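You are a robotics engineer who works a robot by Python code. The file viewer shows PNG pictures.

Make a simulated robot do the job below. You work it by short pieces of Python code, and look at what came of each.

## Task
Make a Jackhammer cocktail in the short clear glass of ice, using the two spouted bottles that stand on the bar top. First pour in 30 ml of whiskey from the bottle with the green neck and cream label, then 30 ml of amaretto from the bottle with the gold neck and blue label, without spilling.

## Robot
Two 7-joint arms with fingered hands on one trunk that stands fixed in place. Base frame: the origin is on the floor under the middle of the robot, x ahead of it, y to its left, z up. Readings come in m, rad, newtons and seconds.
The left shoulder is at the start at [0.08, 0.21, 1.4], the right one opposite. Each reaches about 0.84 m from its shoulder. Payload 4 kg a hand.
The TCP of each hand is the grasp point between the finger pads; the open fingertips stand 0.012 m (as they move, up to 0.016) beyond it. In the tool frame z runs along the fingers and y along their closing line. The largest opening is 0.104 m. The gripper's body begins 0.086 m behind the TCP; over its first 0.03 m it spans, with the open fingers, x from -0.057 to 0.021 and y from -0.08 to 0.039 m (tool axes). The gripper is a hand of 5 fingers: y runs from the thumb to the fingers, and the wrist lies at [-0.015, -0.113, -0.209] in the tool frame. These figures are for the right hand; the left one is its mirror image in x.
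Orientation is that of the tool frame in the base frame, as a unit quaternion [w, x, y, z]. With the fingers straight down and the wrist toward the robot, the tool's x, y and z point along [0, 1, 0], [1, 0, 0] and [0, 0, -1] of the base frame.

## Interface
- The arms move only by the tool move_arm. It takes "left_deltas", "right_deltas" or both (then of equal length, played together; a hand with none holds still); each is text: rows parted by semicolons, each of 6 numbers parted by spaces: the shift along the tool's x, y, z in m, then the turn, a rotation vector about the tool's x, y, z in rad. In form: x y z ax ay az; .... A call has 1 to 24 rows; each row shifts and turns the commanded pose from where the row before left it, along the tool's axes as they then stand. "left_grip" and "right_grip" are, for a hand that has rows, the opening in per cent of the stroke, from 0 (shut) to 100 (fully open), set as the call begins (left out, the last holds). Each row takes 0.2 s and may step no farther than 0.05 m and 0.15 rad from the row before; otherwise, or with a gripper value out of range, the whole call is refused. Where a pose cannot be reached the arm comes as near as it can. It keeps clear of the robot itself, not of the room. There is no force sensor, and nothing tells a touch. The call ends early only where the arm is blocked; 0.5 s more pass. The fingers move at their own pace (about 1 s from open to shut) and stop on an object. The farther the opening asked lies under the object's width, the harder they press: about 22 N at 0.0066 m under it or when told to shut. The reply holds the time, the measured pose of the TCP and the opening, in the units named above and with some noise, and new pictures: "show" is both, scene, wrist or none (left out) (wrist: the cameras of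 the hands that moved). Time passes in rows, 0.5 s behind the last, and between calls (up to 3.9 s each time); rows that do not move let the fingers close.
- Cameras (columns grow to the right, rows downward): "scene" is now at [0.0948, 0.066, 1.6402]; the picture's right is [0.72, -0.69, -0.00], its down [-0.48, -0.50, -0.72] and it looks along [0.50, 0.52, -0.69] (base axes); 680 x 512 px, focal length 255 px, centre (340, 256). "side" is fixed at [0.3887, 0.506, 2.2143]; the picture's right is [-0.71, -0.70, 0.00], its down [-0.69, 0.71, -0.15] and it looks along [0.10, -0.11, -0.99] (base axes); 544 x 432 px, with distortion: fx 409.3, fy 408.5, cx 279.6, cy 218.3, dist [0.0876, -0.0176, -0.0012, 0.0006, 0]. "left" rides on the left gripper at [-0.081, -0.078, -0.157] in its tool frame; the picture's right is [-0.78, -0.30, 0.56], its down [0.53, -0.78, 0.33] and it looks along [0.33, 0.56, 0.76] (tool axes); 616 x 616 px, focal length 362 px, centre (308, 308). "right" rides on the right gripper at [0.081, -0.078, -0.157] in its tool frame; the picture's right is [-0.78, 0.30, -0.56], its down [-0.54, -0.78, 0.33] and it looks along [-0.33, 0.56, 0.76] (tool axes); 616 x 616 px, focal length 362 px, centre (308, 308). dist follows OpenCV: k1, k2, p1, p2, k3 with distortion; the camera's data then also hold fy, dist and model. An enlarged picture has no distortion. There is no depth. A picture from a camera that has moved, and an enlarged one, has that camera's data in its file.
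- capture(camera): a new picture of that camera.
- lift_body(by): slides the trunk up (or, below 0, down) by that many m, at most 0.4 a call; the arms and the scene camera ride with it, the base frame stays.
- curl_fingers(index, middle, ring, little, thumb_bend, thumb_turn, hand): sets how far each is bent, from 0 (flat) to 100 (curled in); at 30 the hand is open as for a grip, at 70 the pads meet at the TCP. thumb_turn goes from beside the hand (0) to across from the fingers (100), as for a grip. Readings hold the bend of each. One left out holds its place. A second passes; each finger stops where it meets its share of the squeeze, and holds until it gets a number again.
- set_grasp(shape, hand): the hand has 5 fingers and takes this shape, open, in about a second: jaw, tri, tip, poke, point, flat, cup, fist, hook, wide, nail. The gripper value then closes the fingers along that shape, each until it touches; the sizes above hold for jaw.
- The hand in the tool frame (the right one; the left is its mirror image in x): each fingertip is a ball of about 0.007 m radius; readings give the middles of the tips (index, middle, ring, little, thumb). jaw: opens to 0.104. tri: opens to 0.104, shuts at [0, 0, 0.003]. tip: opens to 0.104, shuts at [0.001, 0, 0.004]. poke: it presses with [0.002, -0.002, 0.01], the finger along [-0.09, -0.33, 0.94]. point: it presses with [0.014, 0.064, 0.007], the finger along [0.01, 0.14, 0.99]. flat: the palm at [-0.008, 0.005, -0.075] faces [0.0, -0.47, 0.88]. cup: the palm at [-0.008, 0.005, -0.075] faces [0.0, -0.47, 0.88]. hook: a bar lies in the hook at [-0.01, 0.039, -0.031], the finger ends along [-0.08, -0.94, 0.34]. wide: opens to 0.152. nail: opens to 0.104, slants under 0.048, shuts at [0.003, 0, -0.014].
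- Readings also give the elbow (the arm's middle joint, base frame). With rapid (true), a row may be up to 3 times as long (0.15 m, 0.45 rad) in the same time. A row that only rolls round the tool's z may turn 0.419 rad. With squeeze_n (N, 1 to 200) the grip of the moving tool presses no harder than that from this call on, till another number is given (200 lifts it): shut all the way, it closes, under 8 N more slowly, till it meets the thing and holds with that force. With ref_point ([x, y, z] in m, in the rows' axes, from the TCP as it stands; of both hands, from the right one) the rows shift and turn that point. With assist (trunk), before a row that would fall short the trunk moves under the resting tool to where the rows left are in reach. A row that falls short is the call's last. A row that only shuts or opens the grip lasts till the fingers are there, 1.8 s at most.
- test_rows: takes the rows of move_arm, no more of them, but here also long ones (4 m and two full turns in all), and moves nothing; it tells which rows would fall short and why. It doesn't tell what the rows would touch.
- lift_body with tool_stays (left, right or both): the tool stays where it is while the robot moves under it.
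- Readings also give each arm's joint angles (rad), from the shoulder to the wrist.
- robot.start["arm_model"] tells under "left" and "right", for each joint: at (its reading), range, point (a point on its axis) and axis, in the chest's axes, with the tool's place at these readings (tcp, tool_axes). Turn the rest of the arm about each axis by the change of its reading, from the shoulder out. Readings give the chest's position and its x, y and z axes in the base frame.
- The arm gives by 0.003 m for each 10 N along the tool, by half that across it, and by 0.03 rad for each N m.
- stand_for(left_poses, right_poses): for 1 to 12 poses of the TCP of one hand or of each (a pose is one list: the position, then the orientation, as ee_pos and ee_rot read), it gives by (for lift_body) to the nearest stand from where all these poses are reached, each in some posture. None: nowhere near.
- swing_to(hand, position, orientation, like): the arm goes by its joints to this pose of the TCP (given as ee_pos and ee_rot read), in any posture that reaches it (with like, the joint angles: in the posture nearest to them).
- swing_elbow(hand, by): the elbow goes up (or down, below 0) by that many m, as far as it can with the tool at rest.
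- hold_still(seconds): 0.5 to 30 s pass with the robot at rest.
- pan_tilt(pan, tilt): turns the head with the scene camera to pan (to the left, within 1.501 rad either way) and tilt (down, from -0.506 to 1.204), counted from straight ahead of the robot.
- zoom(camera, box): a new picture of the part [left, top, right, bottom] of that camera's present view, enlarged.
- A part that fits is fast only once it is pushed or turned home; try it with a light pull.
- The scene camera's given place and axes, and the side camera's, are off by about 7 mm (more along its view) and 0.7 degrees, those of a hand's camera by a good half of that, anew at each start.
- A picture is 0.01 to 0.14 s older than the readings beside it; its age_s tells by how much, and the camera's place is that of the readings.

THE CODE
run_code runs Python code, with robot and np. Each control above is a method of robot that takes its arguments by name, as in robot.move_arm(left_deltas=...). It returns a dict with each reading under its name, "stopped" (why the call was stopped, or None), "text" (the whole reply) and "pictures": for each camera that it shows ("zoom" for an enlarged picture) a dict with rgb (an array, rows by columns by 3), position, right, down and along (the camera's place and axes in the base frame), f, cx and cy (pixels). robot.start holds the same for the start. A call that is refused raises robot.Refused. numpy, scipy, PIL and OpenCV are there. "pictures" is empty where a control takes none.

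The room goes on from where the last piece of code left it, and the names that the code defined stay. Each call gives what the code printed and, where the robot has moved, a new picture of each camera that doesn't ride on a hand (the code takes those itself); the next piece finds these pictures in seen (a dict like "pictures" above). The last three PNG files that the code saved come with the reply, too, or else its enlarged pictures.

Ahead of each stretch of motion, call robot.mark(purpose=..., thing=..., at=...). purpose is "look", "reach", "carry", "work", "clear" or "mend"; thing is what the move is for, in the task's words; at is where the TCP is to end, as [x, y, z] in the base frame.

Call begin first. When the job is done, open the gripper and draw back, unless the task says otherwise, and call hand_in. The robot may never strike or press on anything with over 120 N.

Request:
begin()

```text
The code runs in /workdir/runs/start0.
time: 0.0
left_ee_pos: [0.3222, 0.4008, 1.3884]
left_ee_rot: [-0.001, 0.707, 0.707, -0.002]
left_gripper_width: 0.1038
left_shape: jaw
left_bend: [30.0, 30.0, 30.0, 30.0, 30.0, 97.0]
left_fingertips: [[-0.0053, 0.0577, 0.003], [0.0104, 0.0592, 0.0044], [0.028, 0.0594, 0.0003], [0.043, 0.0574, -0.0192], [-0.0004, -0.0584, 0.002]]
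left_joint angles: [1.585, 1.461, -0.529, 1.918, 1.63, -1.967, 0.267]
left_elbow: [0.067, 0.5072, 1.3503]
right_ee_pos: [0.4931, 0.0121, 1.4674]
right_ee_rot: [-0.001, 0.707, 0.707, 0.0]
right_gripper_width: 0.1039
right_shape: jaw
right_bend: [30.0, 30.0, 30.0, 30.0, 30.0, 97.0]
right_fingertips: [[0.0055, 0.0578, 0.0024], [-0.0111, 0.0592, 0.0035], [-0.028, 0.0591, 0.0002], [-0.0434, 0.0567, -0.0187], [-0.0006, -0.0589, 0.0024]]
right_joint angles: [0.061, 1.932, -0.951, 1.29, 1.093, -2.014, 1.035]
right_elbow: [0.3642, -0.2447, 1.4948]
trunk travel left (down, up): [-0.775, 0.065]
chest position: [0.0025, 0.0028, 1.4006]
chest axes: [[1.0, 0.0, -0.0021], [0.0, 1.0, -0.0014], [0.0021, 0.0014, 1.0]]
head pan, tilt: [0.806, 0.759]
at 0 s; pictures: scene, side
```

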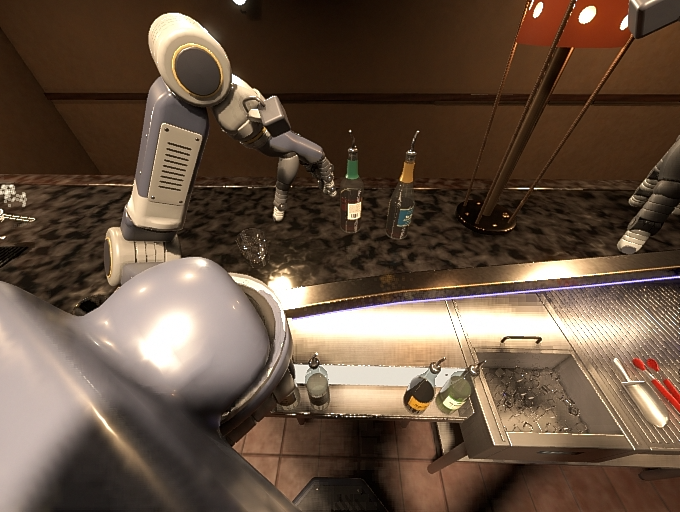

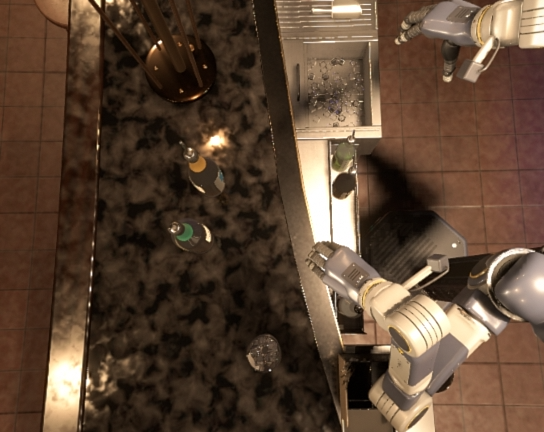

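```python
import pprint
s=robot.start
for k,v in s.items():
    if k not in('pictures','text'): print(k, v)
for c,p in s['pictures'].items():
    print(c,{k:v for k,v in p.items() if k!='rgb'})
from PIL import Image
z1=robot.zoom(camera='scene',box=[320,115,440,250])
z2=robot.zoom(camera='scene',box=[215,210,295,280])
z3=robot.zoom(camera='side',box=[150,125,250,265])
for i,z in enumerate([z1,z2,z3]):
    p=z['pictures']['zoom']; print({k:v for k,v in p.items() if k!='rgb'},p['rgb'].shape)
    Image.fromarray(p['rgb']).save(f'z{i}.png')
```

```text
stopped None
time 0.0
left_ee_pos [0.3222, 0.4008, 1.3884]
left_ee_rot [-0.001, 0.707, 0.707, -0.002]
left_gripper_width 0.1038
left_shape jaw
left_bend [30.0, 30.0, 30.0, 30.0, 30.0, 97.0]
left_fingertips [[-0.0053, 0.0577, 0.003], [0.0104, 0.0592, 0.0044], [0.028, 0.0594, 0.0003], [0.043, 0.0574, -0.0192], [-0.0004, -0.0584, 0.002]]
left_joint angles [1.585, 1.461, -0.529, 1.918, 1.63, -1.967, 0.267]
left_elbow [0.067, 0.5072, 1.3503]
right_ee_pos [0.4931, 0.0121, 1.4674]
right_ee_rot [-0.001, 0.707, 0.707, 0.0]
right_gripper_width 0.1039
right_shape jaw
right_bend [30.0, 30.0, 30.0, 30.0, 30.0, 97.0]
right_fingertips [[0.0055, 0.0578, 0.0024], [-0.0111, 0.0592, 0.0035], [-0.028, 0.0591, 0.0002], [-0.0434, 0.0567, -0.0187], [-0.0006, -0.0589, 0.0024]]
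right_joint angles [0.061, 1.932, -0.951, 1.29, 1.093, -2.014, 1.035]
right_elbow [0.3642, -0.2447, 1.4948]
trunk travel left (down, up) [-0.775, 0.065]
chest position [0.0025, 0.0028, 1.4006]
chest axes [[1.0, 0.0, -0.0021], [0.0, 1.0, -0.0014], [0.0021, 0.0014, 1.0]]
head pan, tilt [0.806, 0.759]
arm_model {'left': {'at': [1.58424, 1.46119, -0.52918, 1.91829, 1.63066, -1.96664, 0.26704], 'range': [[-1.8675, 1.8675], [-1.15192, 2.16421], [-2.56563, 2.56563], [0.03491, 2.56563], [-2.86234, 2.86234], [-2.00713, 2.00713], [-3.00197, 3.00197]], 'point': [[0.0769, 0.208, 0.0705], [0.077, 0.2081, 0.0005], [0.0758, 0.2975, -0.0092], [0.063, 0.5043, -0.049], [0.1056, 0.4615, 0.0282], [0.2027, 0.4116, 0.2005], [0.245, 0.4117, 0.1448]], 'axis': [[-0.0021, -0.0014, 1.0], [0.9999, 0.0135, 0.0022], [0.0132, -0.9941, 0.108], [0.8649, -0.0429, -0.5], [-0.4762, 0.2445, -0.8447], [-0.21, -0.9644, -0.1608], [-0.6043, -0.0013, 0.7968]], 'slides': [False, False, False, False, False, False, False], 'tcp': [0.3168, 0.3969, -0.0084], 'tool_axes': [[-0.0002, 1.0, 0.0015], [1.0, 0.0002, 0.0031], [0.0031, 0.0015, -1.0]]}, 'right': {'at': [0.06109, 1.9326, -0.95086, 1.28997, 1.09327, -2.01376, 1.03568], 'range': [[-1.8675, 1.8675], [-1.15192, 2.16421], [-2.56563, 2.56563], [0.03491, 2.56563], [-2.86234, 2.86234], [-2.00713, 2.00713], [-3.00197, 3.00197]], 'point': [[0.0769, -0.212, 0.07], [0.077, -0.2119, 0.0], [0.161, -0.2171, 0.032], [0.36, -0.2457, 0.0958], [0.3515, -0.1655, 0.1517], [0.3736, -0.0072, 0.2785], [0.4159, -0.0071, 0.2227]], 'axis': [[0.0021, 0.0014, -1.0], [-0.0611, -0.9981, -0.0015], [0.9328, -0.0577, 0.3559], [-0.3247, -0.5633, 0.7598], [0.108, 0.776, 0.6214], [0.6853, -0.511, 0.519], [0.6044, 0.0015, -0.7966]], 'slides': [False, False, False, False, False, False, False], 'tcp':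 [0.4877, 0.0082, 0.0696], 'tool_axes': [[0.0, 1.0, 0.0019], [1.0, 0.0, 0.0033], [0.0033, 0.0019, -1.0]]}}
scene {'position': array([0.0948, 0.066 , 1.6402]), 'right': array([ 7.214e-01, -6.926e-01, -6.000e-04]), 'down': array([-0.4784, -0.4977, -0.7235]), 'along': array([ 0.5008,  0.5222, -0.6903]), 'f': 254.9, 'cx': 340.0, 'cy': 256.0, 'age_s': 0.043}
right {'position': array([0.4159, 0.0949, 1.6265]), 'right': array([ 0.2957, -0.7754,  0.558 ]), 'down': array([-0.7779, -0.5344, -0.3305]), 'along': array([ 0.5545, -0.3363, -0.7612]), 'f': 361.7, 'cx': 308.0, 'cy': 308.0, 'age_s': 0.029}
left {'position': array([0.2449, 0.3187, 1.5463]), 'right': array([-0.298 , -0.7767, -0.555 ]), 'down': array([-0.7771,  0.535 , -0.3315]), 'along': array([ 0.5544,  0.3325, -0.7629]), 'f': 361.7, 'cx': 308.0, 'cy': 308.0, 'age_s': 0.049}
side {'position': array([0.3887, 0.506 , 2.2143]), 'right': array([-0.7143, -0.6999,  0.    ]), 'down': array([-0.6922,  0.7065, -0.1472]), 'along': array([ 0.103 , -0.1051, -0.9891]), 'f': 409.3, 'cx': 279.6, 'cy': 218.3, 'fy': 408.5, 'dist': array([ 0.0876, -0.0176, -0.0012,  0.0006,  0.    ]), 'model': 'radial', 'age_s': 0.068}
{'position': array([0.0948, 0.066 , 1.6402]), 'right': array([ 7.214e-01, -6.926e-01, -6.000e-04]), 'down': array([-0.4784, -0.4977, -0.7235]), 'along': array([ 0.5008,  0.5222, -0.6903]), 'f': 966.9, 'cx': 188.3, 'cy': 534.8, 'age_s': 0.043} (512, 680, 3)
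{'position': array([0.0948, 0.066 , 1.6402]), 'right': array([ 7.214e-01, -6.926e-01, -6.000e-04]), 'down': array([-0.4784, -0.4977, -0.7235]), 'along': array([ 0.5008,  0.5222, -0.6903]), 'f': 1864.7, 'cx': 961.7, 'cy': 336.5, 'age_s': 0.043} (512, 680, 3)
{'position': array([0.3887, 0.506 , 2.2143]), 'right': array([-0.7143, -0.6999,  0.    ]), 'down': array([-0.6922,  0.7065, -0.1472]), 'along': array([ 0.103 , -0.1051, -0.9891]), 'f': 1275.7, 'cx': 518.1, 'cy': 289.5, 'age_s': 0.068} (435, 544, 3)
at 0 s; pictures: z0.png, z1.png, z2.png
```

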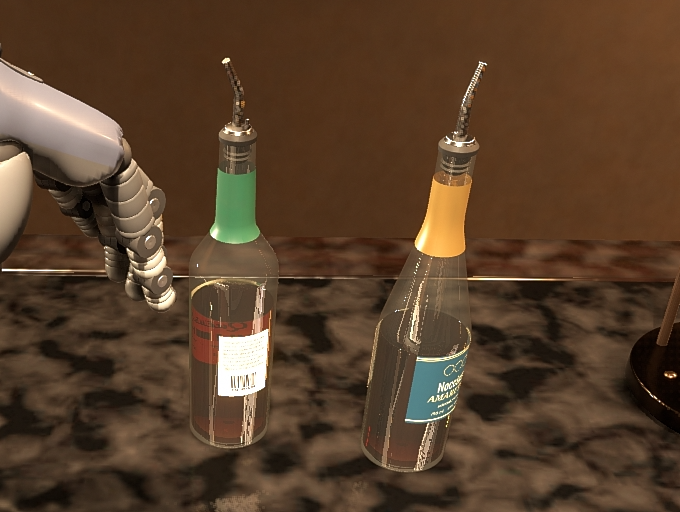

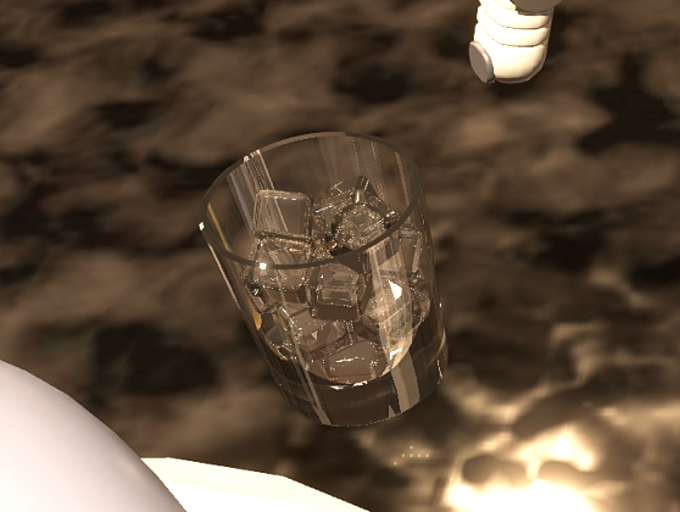

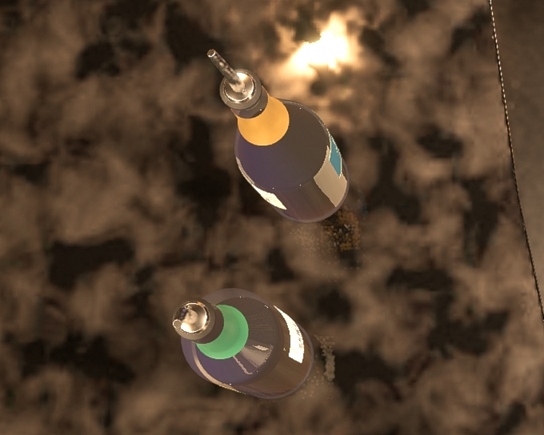

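```python
import cv2
from scipy.spatial.transform import Rotation as Rot
np.set_printoptions(precision=4,suppress=True,linewidth=160)
def Z(cam,box,name=None,scale=1):
    p=robot.zoom(camera=cam,box=box)['pictures']['zoom']
    if name:
        im=Image.fromarray(p['rgb'])
        if scale!=1: im=im.resize((int(im.width*scale),int(im.height*scale)),Image.LANCZOS)
        im.save(name)
    return p
def ray(p,u,v):
    fy=p.get('fy',p['f'])
    if 'dist' in p and p['dist'] is not None and np.any(p['dist']):
        K=np.array([[p['f'],0,p['cx']],[0,fy,p['cy']],[0,0,1]])
        x,y=cv2.undistortPoints(np.array([[[u,v]]],float),K,np.array(p['dist'])).ravel()
    else:
        x,y=(u-p['cx'])/p['f'],(v-p['cy'])/fy
    d=np.array(p['along'])+x*np.array(p['right'])+y*np.array(p['down'])
    return np.array(p['position']),d/np.linalg.norm(d)
def proj(p,X):
    X=np.atleast_2d(X)-p['position']
    z=X@p['along']; x=X@p['right']/z; y=X@p['down']/z
    if 'dist' in p and p['dist'] is not None and np.any(p['dist']):
        k1,k2,p1,p2,k3=p['dist']; r2=x*x+y*y; k=1+k1*r2+k2*r2**2+k3*r2**3
        x,y=x*k+2*p1*x*y+p2*(r2+2*x*x), y*k+p1*(r2+2*y*y)+2*p2*x*y
    return np.stack([p['cx']+p['f']*x,p['cy']+p.get('fy',p['f'])*y],1)
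def tri(*rays):
    A=np.zeros((3,3));b=np.zeros(3)
    for o,d in rays:
        M=np.eye(3)-np.outer(d,d);A+=M;b+=M@o
    X=np.linalg.solve(A,b)
    return X,[round(float(np.linalg.norm(np.cross(X-o,d))),4) for o,d in rays]
def atz(r,z):
    o,d=r; return o+d*(z-o[2])/d[2]
sA=z1['pictures']['zoom']; sG=z2['pictures']['zoom']; dA=z3['pictures']['zoom']
dG=Z('side',[230,320,300,385],'z0.png',1.5)
dW=Z('side',[155,205,235,265],'z1.png',1.5)
dM=Z('side',[165,135,245,200],'z2.png',1.5)
```

```text
at 0 s; pictures: z0.png, z1.png, z2.png
```

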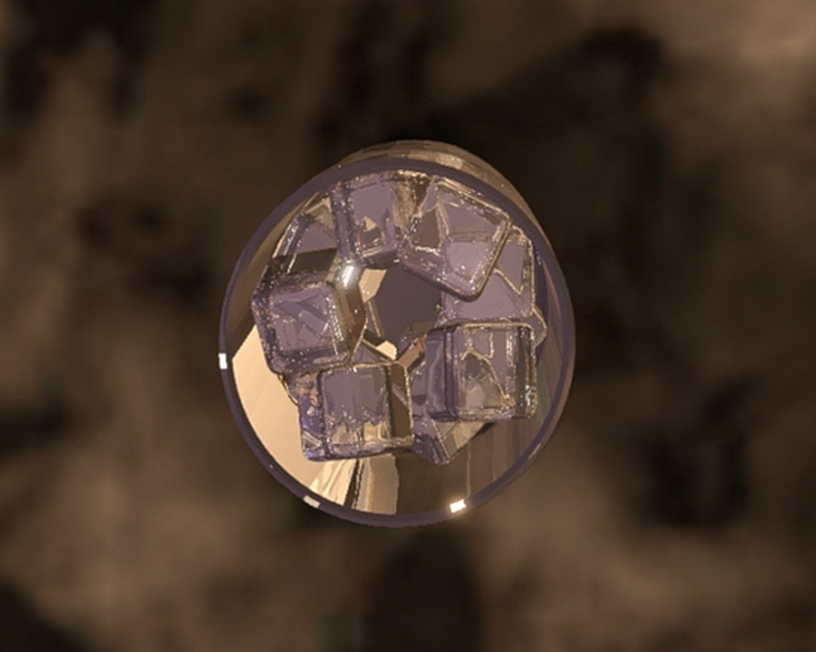

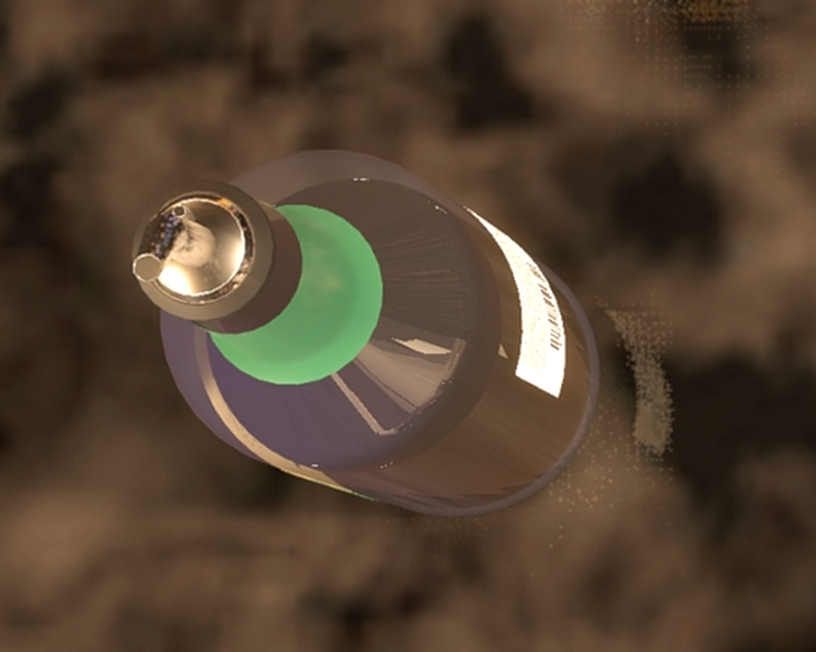

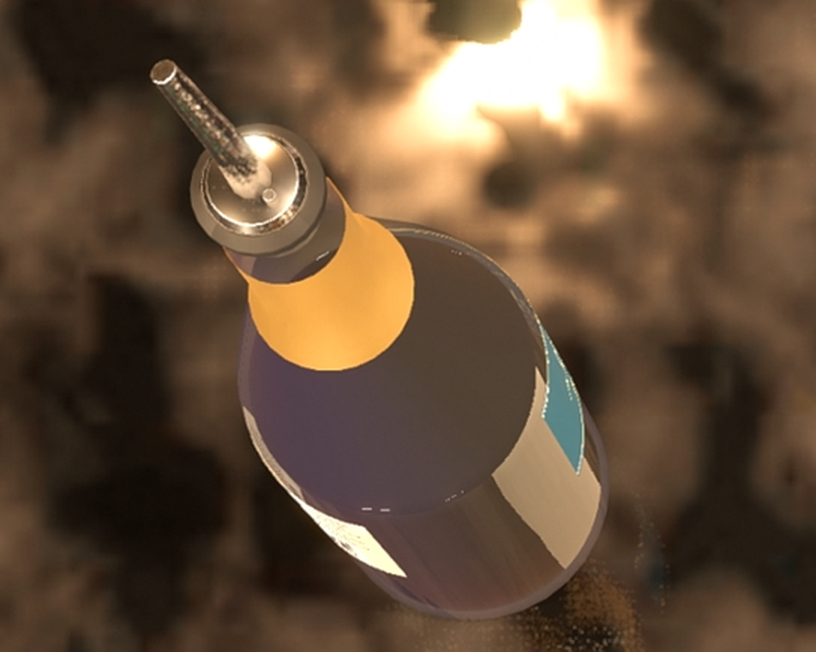

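```python
print('W tip',tri(ray(sA,226,61),ray(dW,147/1.5,267/1.5)))
print('W cap',tri(ray(sA,238,130),ray(dW,203/1.5,250/1.5)))
print('M tip',tri(ray(sA,483,64),ray(dM,164/1.5,72/1.5)))
print('M cap',tri(ray(sA,459,141),ray(dM,255/1.5,182/1.5)))
print('G rim',tri(ray(sG,312,199),ray(dG,397/1.5,343/1.5)))
print('W base',tri(ray(sA,229,424),ray(dW,460/1.5,378/1.5)))
print('M base',tri(ray(sA,403,447),ray(dM,478/1.5,488/1.5)))
Image.fromarray(s['pictures']['left']['rgb']).save('z0.png')
Image.fromarray(s['pictures']['right']['rgb']).save('z1.png')
Image.fromarray(s['pictures']['side']['rgb']).resize((1088,864),Image.LANCZOS).save('z2.png')
```

```text
W tip (array([0.6183, 0.5831, 1.4066]), [0.0074, 0.0074])
W cap (array([0.6267, 0.5774, 1.357 ]), [0.0078, 0.0078])
M tip (array([0.7304, 0.4432, 1.4111]), [0.0076, 0.0076])
M cap (array([0.7194, 0.4434, 1.361 ]), [0.0071, 0.0071])
G rim (array([0.2974, 0.6573, 1.1734]), [0.0075, 0.0075])
W base (array([0.6273, 0.5773, 1.0809]), [0.0084, 0.0084])
M base (array([0.7181, 0.4416, 1.0807]), [0.0086, 0.0086])
at 0 s; pictures: z0.png, z1.png, z2.png
```

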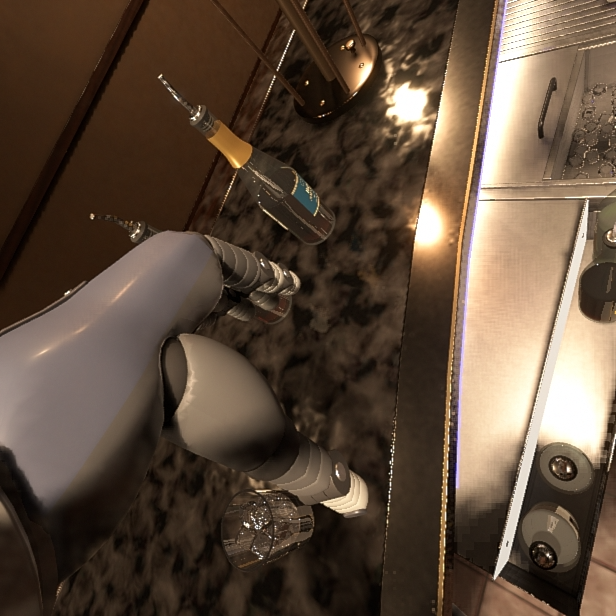

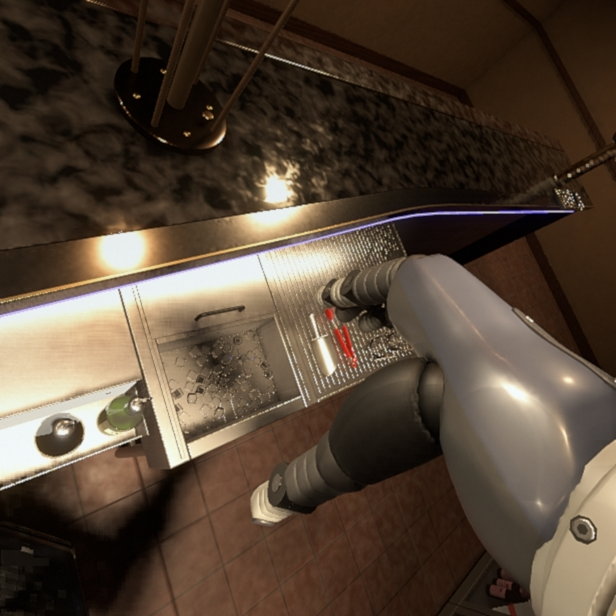

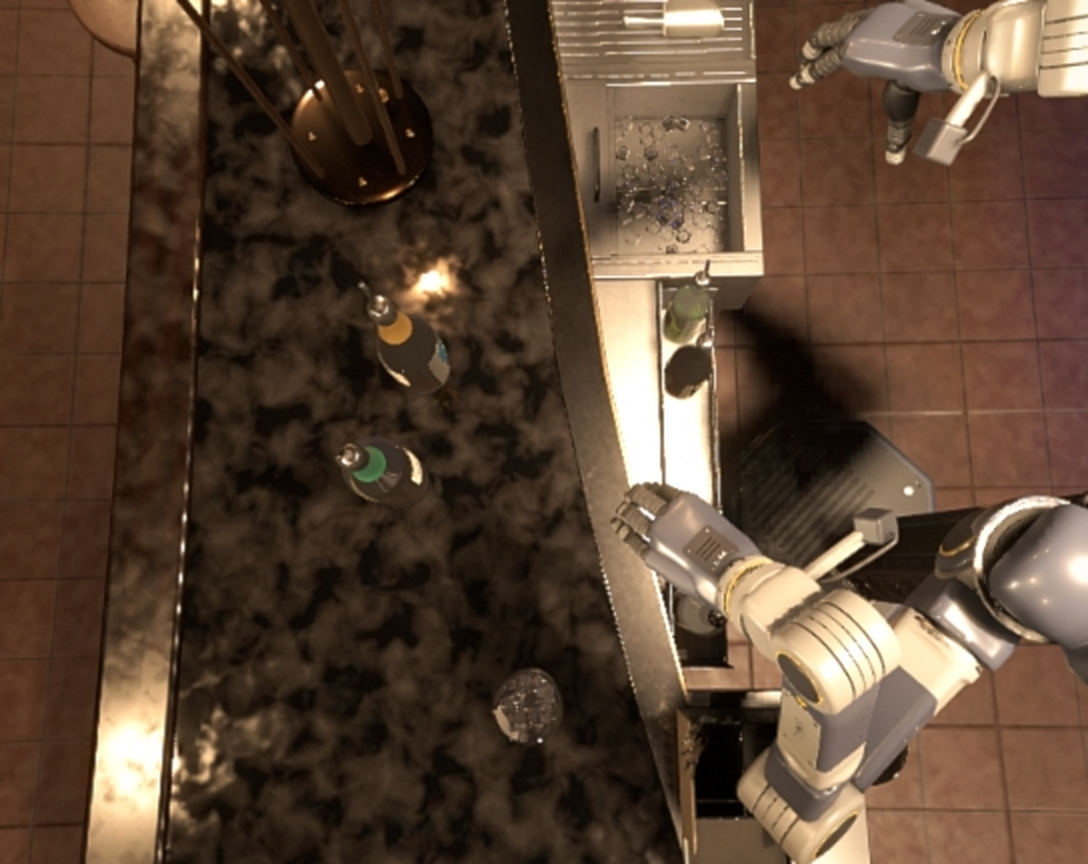

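```python
lM=Z('left',[140,60,350,260],'z0.png',1.3)
lW=Z('left',[70,180,180,270],'z1.png',1.3)
lG=Z('left',[205,465,335,585],'z2.png',1.3)
for p in (lM,lW,lG): print({k:v for k,v in p.items() if k!='rgb'},p['rgb'].shape)
```

```text
{'position': array([0.2449, 0.3187, 1.5463]), 'right': array([-0.298 , -0.7767, -0.555 ]), 'down': array([-0.7771,  0.535 , -0.3315]), 'along': array([ 0.5544,  0.3325, -0.7629]), 'f': 1060.9, 'cx': 492.8, 'cy': 742.1, 'age_s': 0.049} (616, 616, 3)
{'position': array([0.2449, 0.3187, 1.5463]), 'right': array([-0.298 , -0.7767, -0.555 ]), 'down': array([-0.7771,  0.535 , -0.3315]), 'along': array([ 0.5544,  0.3325, -0.7629]), 'f': 2025.4, 'cx': 1332.8, 'cy': 772.8, 'age_s': 0.049} (616, 616, 3)
{'position': array([0.2449, 0.3187, 1.5463]), 'right': array([-0.298 , -0.7767, -0.555 ]), 'down': array([-0.7771,  0.535 , -0.3315]), 'along': array([ 0.5544,  0.3325, -0.7629]), 'f': 1713.8, 'cx': 488.1, 'cy': -720.2, 'age_s': 0.049} (616, 616, 3)
at 0 s; pictures: z0.png, z1.png, z2.png
```

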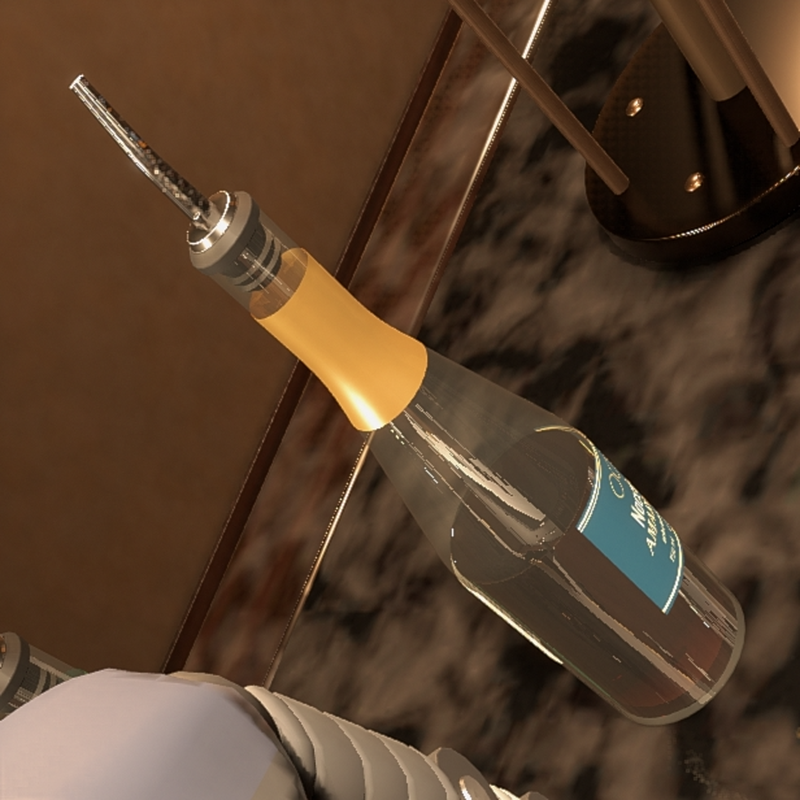

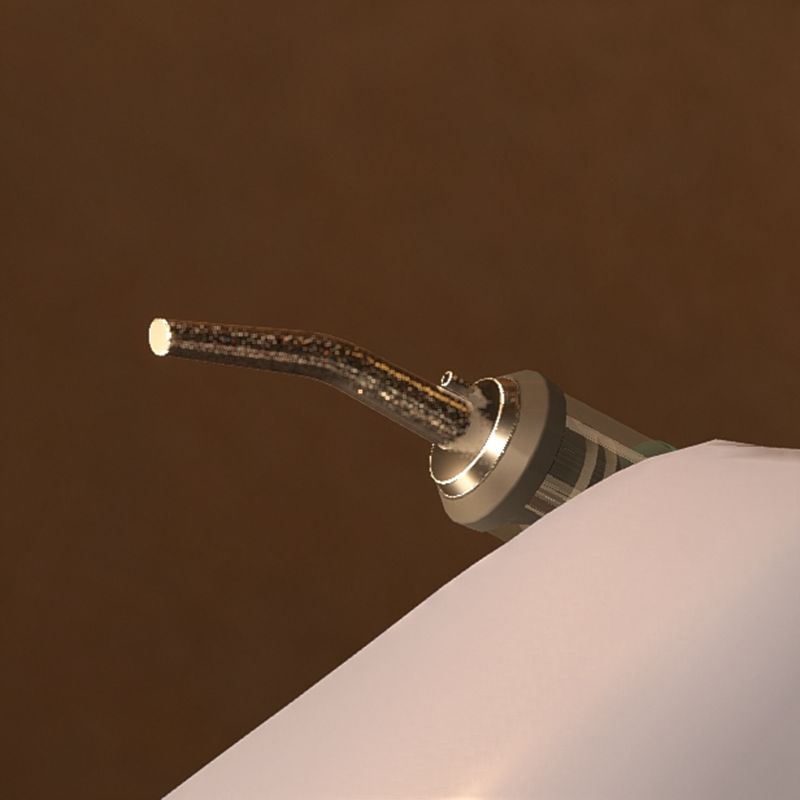

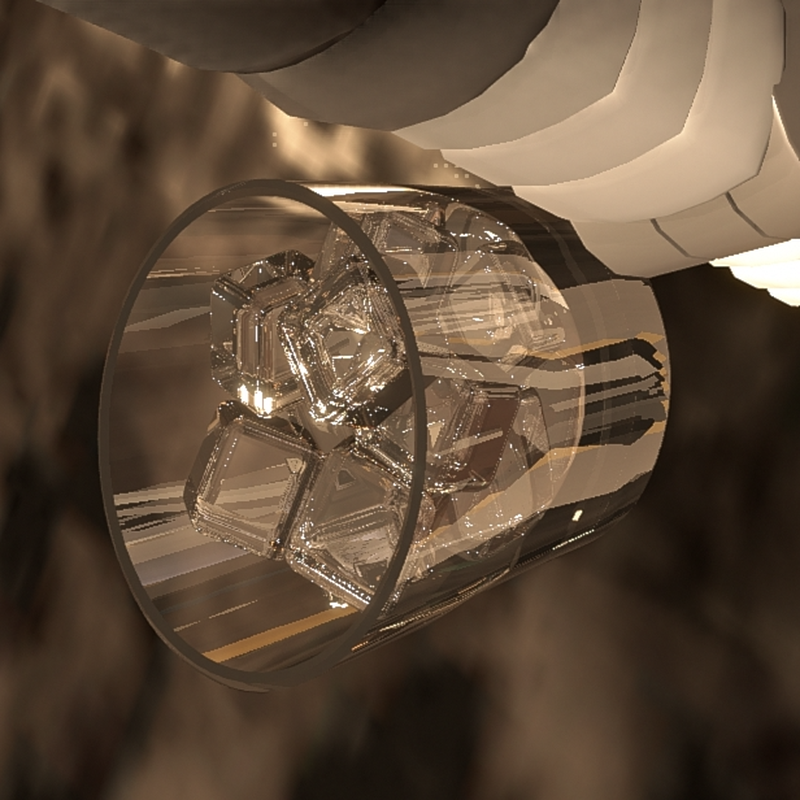

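```python
lL=Z('left',[280,20,395,135],'z0.png',1)
sL=Z('scene',[445,185,530,245],'z1.png',1)
dL=Z('side',[135,25,225,110],'z2.png',1)
rL=Z('right',[105,45,235,160])
```

```text
at 0 s; pictures: z0.png, z1.png, z2.png
```

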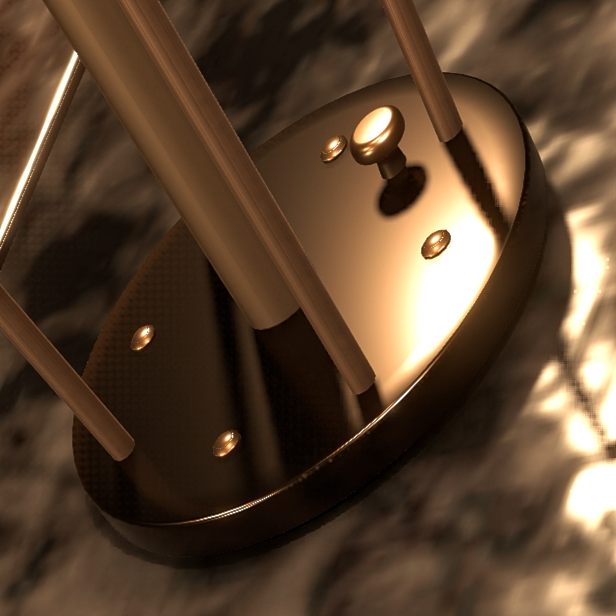

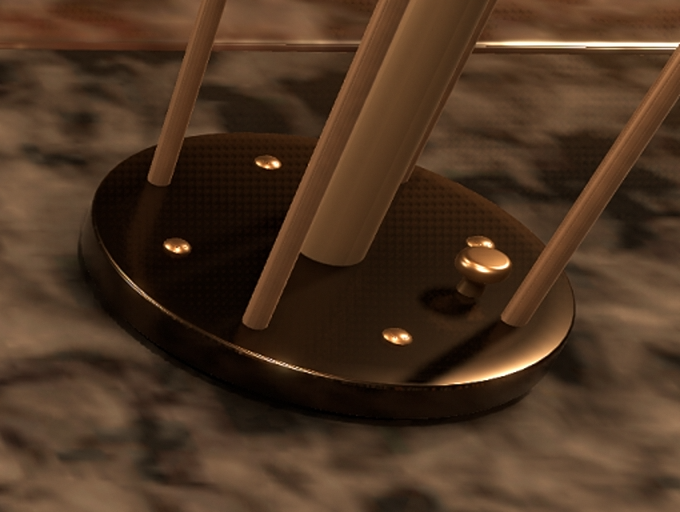

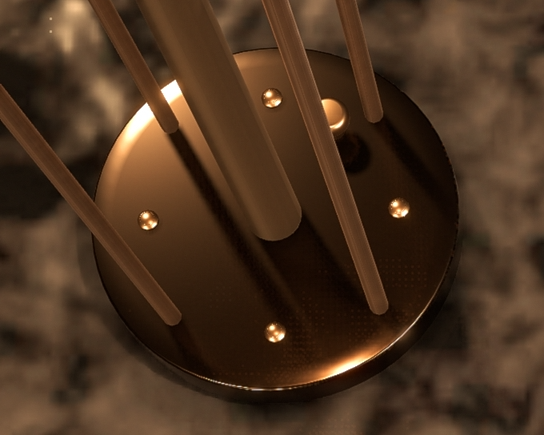

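```python
Image.fromarray(rL['rgb']).save('z0.png')
def mosaic(ps,name,h=400):
    ims=[Image.fromarray(p['rgb']) for p in ps]
    W=sum(i.width for i in ims);H=max(i.height for i in ims)
    m=Image.new('RGB',(W,H));x=0
    for i in ims: m.paste(i,(x,0));x+=i.width
    m.save(name)
sB=Z('scene',[400,325,550,420]); dB=Z('side',[280,50,380,200]); lB=Z('left',[476,60,616,300]); rB=Z('right',[40,290,260,460])
mosaic([sB,dB],'z1.png'); mosaic([lB,rB],'z2.png')
```

```text
at 0 s; pictures: z0.png, z1.png, z2.png
```

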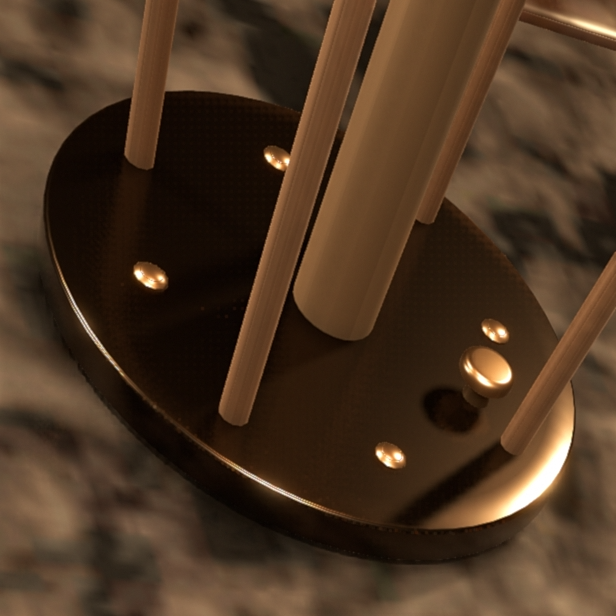

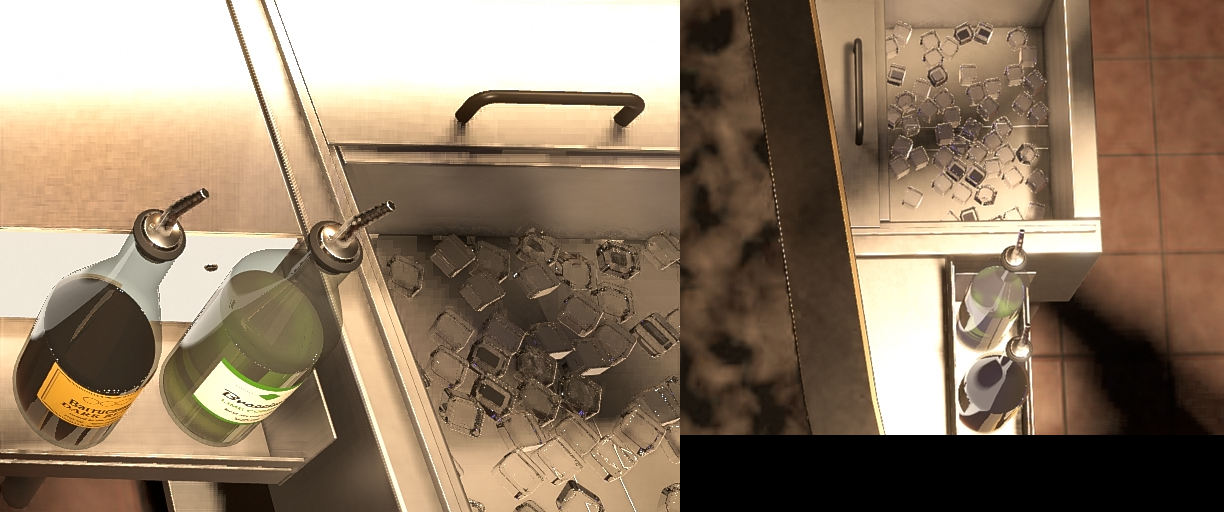

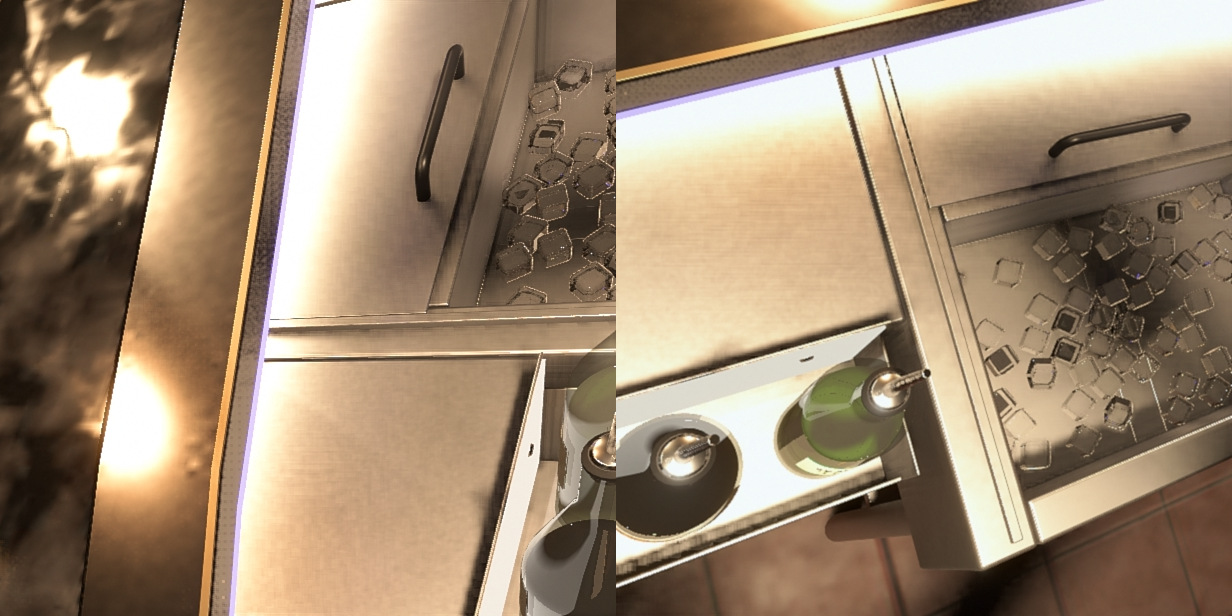

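```python
from scipy.optimize import least_squares
obs={
'A':[('l',lL,227,444),('s',sL,177,246),('d',dL,275,332),('r',rL,150,276)],
'B':[('l',lL,142,338),('s',sL,267,162),('d',dL,148,220),('r',rL,278,158)],
'C':[('l',lL,334,149),('s',sL,480,243),('d',dL,272,98),('r',rL,495,331)],
'D':[('l',lL,436,244),('s',sL,397,337),('d',dL,399,208),('r',rL,390,455)],
'Wtip':[('s',sA,226,61),('d',dW,147/1.5,267/1.5),('l',lW,160/1.3,337/1.3)],
'Mtip':[('s',sA,483,64),('d',dM,164/1.5,72/1.5),('l',lM,77/1.3,82/1.3)],
'Wcap':[('s',sA,238,130),('d',dW,203/1.5,248/1.5),('l',lW,476/1.3,438/1.3)],
'Mcap':[('s',sA,459,141),('d',dM,255/1.5,182/1.5),('l',lM,213/1.3,222/1.3)],
'gt':[('s',sB,391,205),('d',dB,342,231),('r',rB,310,373)],
'rt':[('s',sB,204,192),('r',rB,98,440)],
'sc':[('s',sB,211,267),('l',lB,531,450),('r',rB,191,358)],
'h1':[('s',sB,461,120),('l',lB,423,198),('r',rB,438,154)],
'h2':[('s',sB,621,123),('l',lB,459,76),('r',rB,561,130)],
}
rim=[('l',lG,np.array([(99,440),(268,180),(427,460),(262,690)])/1.3),('d',dG,np.array([(220,350),(576,338),(398,157),(393,528)])/1.5),('s',sG,np.array([(199,222),(330,131),(424,185),(275,269)]))]
cams='sdlr'
def adj(p,c6):
    # c6: shift and turn in the camera's own axes
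    A=np.stack([p['right'],p['down'],p['along']],1); U,_,Vt=np.linalg.svd(A); A=U@Vt
    q=dict(p); q['position']=p['position']+A@c6[:3]
    B=A@Rot.from_rotvec(c6[3:]).as_matrix(); q['right'],q['down'],q['along']=B.T
    return q
names=list(obs)
X0=np.array([tri(*[ray(p,u,v) for _,p,u,v in obs[n]])[0] for n in names])
sig={'s':(0.004,0.007),'d':(0.004,0.007),'l':(0.0023,0.004),'r':(0.0023,0.004)}
def res(x):
    C={c:x[6*i:6*i+6] for i,c in enumerate(cams)}
    X=x[24:24+3*len(names)].reshape(-1,3); g=x[-4:]
    r=[]
    for c in cams: r+=list(C[c][:3]/(sig[c][0]*np.array([1,1,1.8])))+list(C[c][3:]/sig[c][1])
    for n,P in zip(names,X):
        for c,p,u,v in obs[n]:
            r+=list((proj(adj(p,C[c]),P)[0]-[u,v])/1.5)
    for c,p,pts in rim:
        for u,v in pts:
            P=atz(ray(adj(p,C[c]),u,v),g[2]); r.append((np.linalg.norm(P[:2]-g[:2])-g[3])/0.0006)
    r+=list((X[:4,2]-X[:4,2].mean())/0.0003)
    return np.array(r)
sol=least_squares(res,np.r_[np.zeros(24),X0.ravel(),0.297,0.657,1.173,0.042],x_scale=0.01)
x=sol.x; CC={c:x[6*i:6*i+6] for i,c in enumerate(cams)}
cov=np.linalg.inv(sol.jac.T@sol.jac); sd=np.sqrt(np.diag(cov))
print(sol.cost,CC)
PT={}
for i,n in enumerate(names): PT[n]=x[24+3*i:27+3*i]; print(n,PT[n],sd[24+3*i:27+3*i])
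print('glass',x[-4:],sd[-4:]); Gl=x[-4:]
print(np.round(sol.fun[24:],1))
```

```text
6.384391157241976 {'s': array([-0.0031, -0.0004,  0.0026, -0.003 , -0.0048, -0.0024]), 'd': array([-0.0013, -0.0024,  0.0015,  0.0043, -0.0025,  0.0043]), 'l': array([ 0.002 ,  0.0005,  0.0002, -0.0022,  0.0005,  0.0016]), 'r': array([ 0.0005, -0.0012, -0.0031,  0.002 ,  0.0006,  0.0006])}
A [0.9716 0.3166 1.1008] [0.0068 0.0027 0.0058]
B [1.0705 0.3203 1.1009] [0.0078 0.0028 0.0059]
C [1.074  0.2214 1.1008] [0.0078 0.0027 0.0059]
D [0.9753 0.2179 1.1008] [0.0069 0.0025 0.0058]
Wtip [0.6211 0.5859 1.4032] [0.0034 0.0033 0.003 ]
Mtip [0.7335 0.446  1.4085] [0.0042 0.0026 0.0031]
Wcap [0.6296 0.5803 1.3536] [0.0035 0.0033 0.0033]
Mcap [0.7229 0.4459 1.3582] [0.0042 0.0026 0.0034]
gt [0.5499 0.0202 1.0058] [0.0036 0.0028 0.0068]
rt [0.476  0.0942 1.0155] [0.0031 0.0024 0.0066]
sc [0.5697 0.0718 0.7881] [0.0041 0.003  0.0091]
h1 [ 0.8004 -0.0038  0.8041] [0.0063 0.0036 0.0094]
h2 [ 0.8841 -0.0892  0.8059] [0.0074 0.0044 0.0097]
glass [0.2995 0.6591 1.1695 0.0426] [0.0024 0.0041 0.0046 0.0004]
[-0.1 -0.3  0.1  0.2  0.3  0.2 -0.  -0.3  0.1  0.3  0.2  0.  -0.3  0.1  0.1  0.1 -0.3 -0.2  0.1  0.5 -0.  -0.1 -0.2  0.  -0.  -0.1 -0.2 -0.2  0.1 -0.   0.1
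  0.1 -0.1 -0.1  0.  -0.2 -0.   0.1 -0.4 -0.1  0.1 -0.3 -0.   0.2 -0.4 -0.2 -0.1  0.3  0.2 -0.3  0.4 -0.3 -0.   0.2  0.1  0.1 -0.4 -0.1  0.2 -0.1  0.4  0.1
  0.4  0.3 -0.4 -0.2  0.1 -0.  -0.5 -0.1  0.1  0.6  0.2 -0.5  0.6  0.7  0.2 -0.3  0.   0.1  0.1 -0.  -0.2 -0.2 -0.3 -0.5 -0.4 -0.7 -0.1  0.   0.1  0.3  0.7
  0.1  0.7  0.  -0.1  0.2  0.  -0. ]
at 0 s; pictures: none, as the robot has not moved
```

```python
CN={'scene':'s','side':'d','left':'l','right':'r'}
def ZA(cam,box,name=None,scale=1): return adj(Z(cam,box,name,scale),CC[CN[cam]])
def stack(cam,box,n=6):
    ps=[Z(cam,box) for i in range(n)]
    p=dict(ps[0]); p['rgb']=np.mean([q['rgb'].astype(float) for q in ps],0)
    return adj(p,CC[CN[cam]])
def show(p,name,scale=1.5,gamma=0.7,draw=None):
    a=(np.clip(p['rgb']/255.,0,1)**gamma*255).astype(np.uint8)
    a=cv2.resize(a,None,fx=scale,fy=scale,interpolation=cv2.INTER_CUBIC)
    if draw is not None:
        for P,col in draw:
            for u,v in proj(p,P):
                if np.isfinite(u) and abs(u)<1e4 and abs(v)<1e4: cv2.circle(a,(int(round((u+.0)*scale)),int(round((v+.0)*scale))),1,col,-1)
    Image.fromarray(a).save(name)
sW0=stack('scene',[315,180,391,237],3); sM0=stack('scene',[362,186,438,243],3)
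lM0=stack('left',[245,155,345,255],3)
show(sW0,'z0.png');show(sM0,'z1.png');show(lM0,'z2.png')
print(robot.capture(camera='scene')['text'])
```

```text
taken
at 0 s; pictures: z0.png, z1.png, z2.png
```

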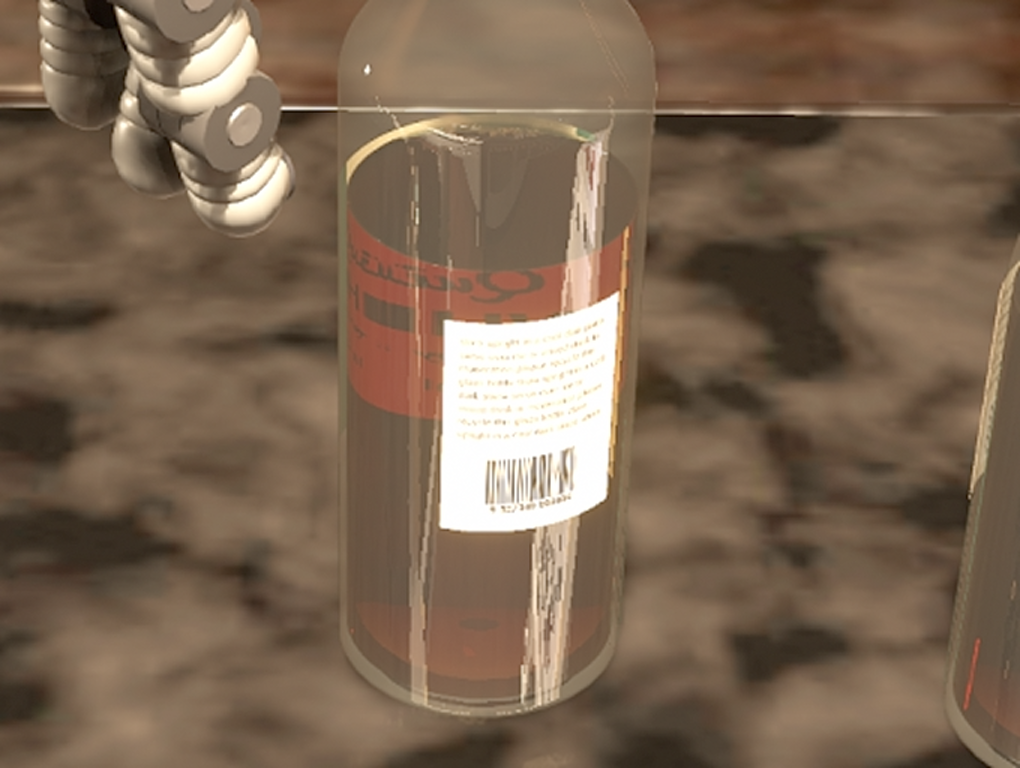

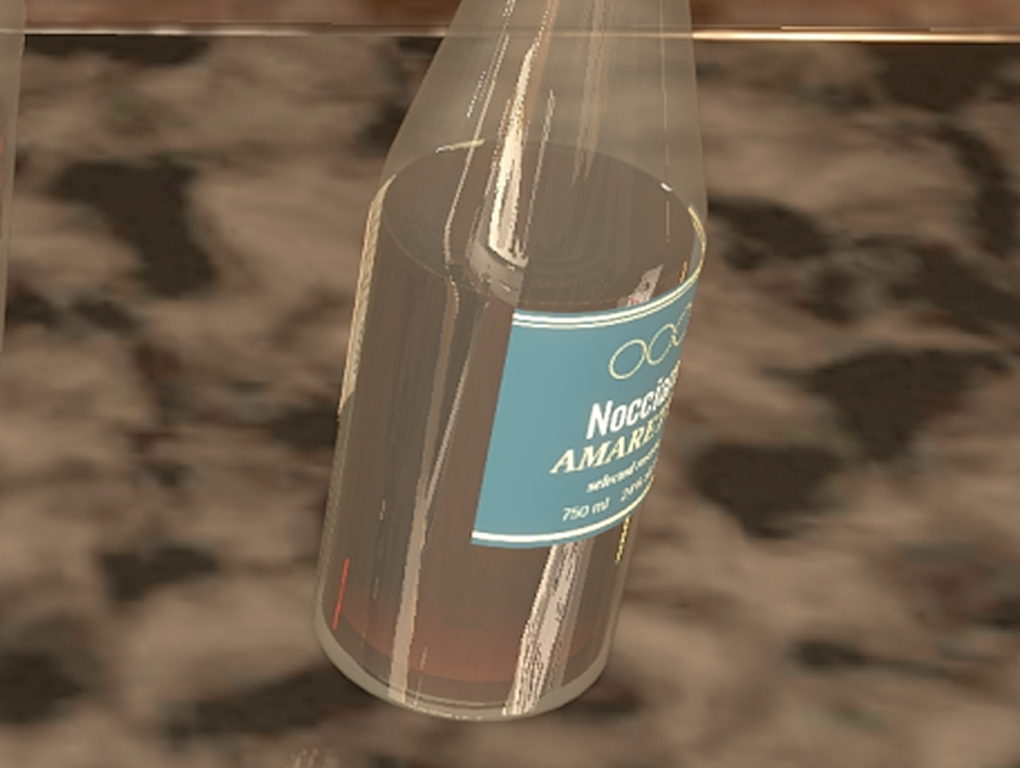

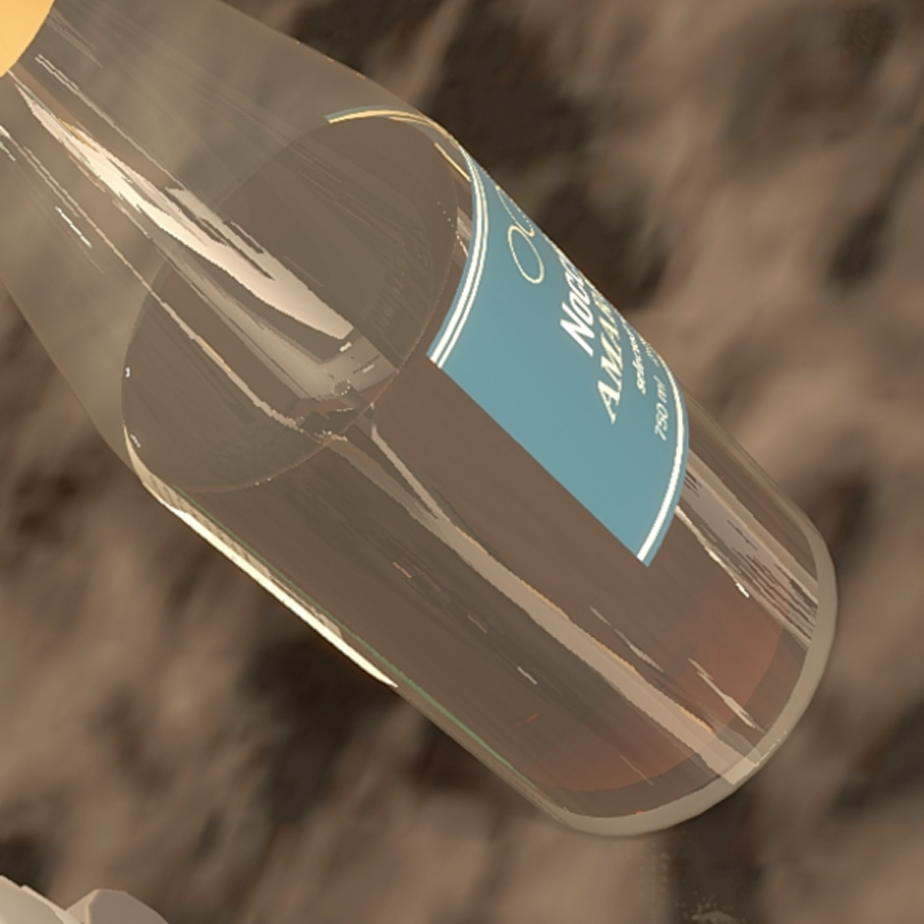

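```python
def sil(p,u,v,c):
    o,d=ray(p,u,v); t=((c[:2]-o[:2])@d[:2])/(d[:2]@d[:2]); P=o+t*d
    return round(float(np.linalg.norm(P[:2]-c[:2])),4),round(float(P[2]),4)
cW=PT['Wcap'].copy(); cM=PT['Mcap'].copy()
for u,v in [(338,100),(655,100),(340,400),(637,400),(340,620),(624,620)]: print('W',sil(sW0,u/1.5,v/1.5,cW))
for u,v in [(349,200),(639,200)]: print('Wliq',sil(sW0,u/1.5,v/1.5,cW))
for u,v in [(362,250),(703,270),(315,610),(620,620),(455,10),(692,10),(420,90),(700,130)]: print('M',sil(sM0,u/1.5,v/1.5,cM))
for u,v in [(160,505),(520,795),(480,170),(805,510),(0,282),(220,0)]: print('Ml',sil(lM0,u/1.5,v/1.5,cM))
sAa=adj(sA,CC['s'])
for u,v in [(217,170),(255,170),(215,215),(256,215),(209,236),(260,236),(192,262),(277,262),(218,135),(257,135)]: print('Wn',sil(sAa,u,v,cW))
for u,v in [(434,178),(472,180),(427,215),(465,220),(415,246),(466,248),(438,145),(479,147)]: print('Mn',sil(sAa,u,v,cM))
def fitcirc(data,c,z0,r0,fixc=True):
    def f(x):
        cc=c[:2] if fixc else x[2:4]
        return [np.linalg.norm(atz(ray(p,u,v),x[0])[:2]-cc)-x[1] for p,u,v in data]
    so=least_squares(f,[z0,r0] if fixc else [z0,r0,*c[:2]],x_scale=0.01); return so.x,np.round(so.fun*1000,2)
print('W level',fitcirc([(sW0,u/1.5,v/1.5) for u,v in [(349,195),(380,237),(440,263),(500,270),(560,263),(610,240),(639,195),(400,141),(615,158)]],cW,1.22,0.035))
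print('M level',fitcirc([(lM0,u/1.5,v/1.5) for u,v in [(121,385),(150,300),(250,172),(330,121),(457,220),(400,368),(300,460),(215,491)]]+[(sM0,u/1.5,v/1.5) for u,v in [(383,205),(520,143),(620,162),(420,260)]],cM,1.2,0.035))
print('W base',fitcirc([(sW0,u/1.5,v/1.5) for u,v in [(345,655),(400,703),(480,718),(560,703),(612,665)]],cW,1.08,0.036))
print('M base',fitcirc([(sM0,u/1.5,v/1.5) for u,v in [(322,648),(390,703),(490,722),(560,711),(604,675)]]+[(lM0,u/1.5,v/1.5) for u,v in [(620,838),(735,795),(820,685),(838,600)]],cM,1.08,0.036))
lGa=adj(lG,CC['l']); sGa=adj(sG,CC['s']); dGa=adj(dG,CC['d'])
print('G base',fitcirc([(lGa,u/1.3,v/1.3) for u,v in [(655,290),(671,380),(660,460),(635,510)]]+[(sGa,u,v) for u,v in [(300,413),(345,427),(400,412),(440,382)]],Gl,1.08,0.036))
print('G floor',fitcirc([(lGa,u/1.3,v/1.3) for u,v in [(560,290),(582,380),(570,460),(500,225)]]+[(sGa,u,v) for u,v in [(300,372),(345,386),(395,368)]],Gl,1.09,0.036))
```

```text
W (0.0368, 1.2332)
W (0.0384, 1.2352)
W (0.0365, 1.149)
W (0.0391, 1.1515)
W (0.0365, 1.0791)
W (0.0397, 1.0821)
Wliq (0.0342, 1.2064)
Wliq (0.0362, 1.2084)
M (0.0393, 1.1849)
M (0.0403, 1.1928)
M (0.0373, 1.0744)
M (0.04, 1.0876)
M (0.0267, 1.25)
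M (0.0251, 1.2574)
M (0.0316, 1.229)
M (0.0326, 1.2285)
Ml (0.0397, 1.1941)
Ml (0.0388, 1.0853)
Ml (0.039, 1.1883)
Ml (0.0396, 1.0791)
Ml (0.0284, 1.244)
Ml (0.0278, 1.2456)
Wn (0.0149, 1.3224)
Wn (0.0146, 1.323)
Wn (0.0158, 1.2856)
Wn (0.0171, 1.2863)
Wn (0.0204, 1.2675)
Wn (0.0212, 1.2685)
Wn (0.0343, 1.2446)
Wn (0.0364, 1.2464)
Wn (0.0146, 1.3495)
Wn (0.0149, 1.35)
Mn (0.0133, 1.3289)
Mn (0.0143, 1.3306)
Mn (0.0136, 1.2996)
Mn (0.0152, 1.2993)
Mn (0.0186, 1.2733)
Mn (0.0203, 1.2769)
Mn (0.0146, 1.3535)
Mn (0.0145, 1.3552)
W level (array([1.2081, 0.0347]), array([-0.47, -1.27, -0.61,  0.07,  0.62,  0.56,  1.55, -1.45,  1.  ]))
M level (array([1.1987, 0.0358]), array([ 1.  , -0.53, -0.23,  1.57,  0.38,  0.1 , -0.36,  0.18,  0.16, -1.28, -0.11, -0.87]))
W base (array([1.0759, 0.0381]), array([-1.12, -0.15, -0.03,  0.21,  1.1 ]))
M base (array([1.0756, 0.039 ]), array([-0.89, -0.18,  0.29,  1.49,  1.08, -0.72, -0.08, -0.45, -0.54]))
G base (array([1.0765, 0.0358]), array([ 0.03, -0.23,  0.15,  0.28, -0.47,  0.93, -0.66, -0.02]))
G floor (array([1.0935, 0.0271]), array([-2.  , -3.24, -2.  ,  2.58,  1.08,  2.59,  1.  ]))
at 0 s; pictures: none, as the robot has not moved
```

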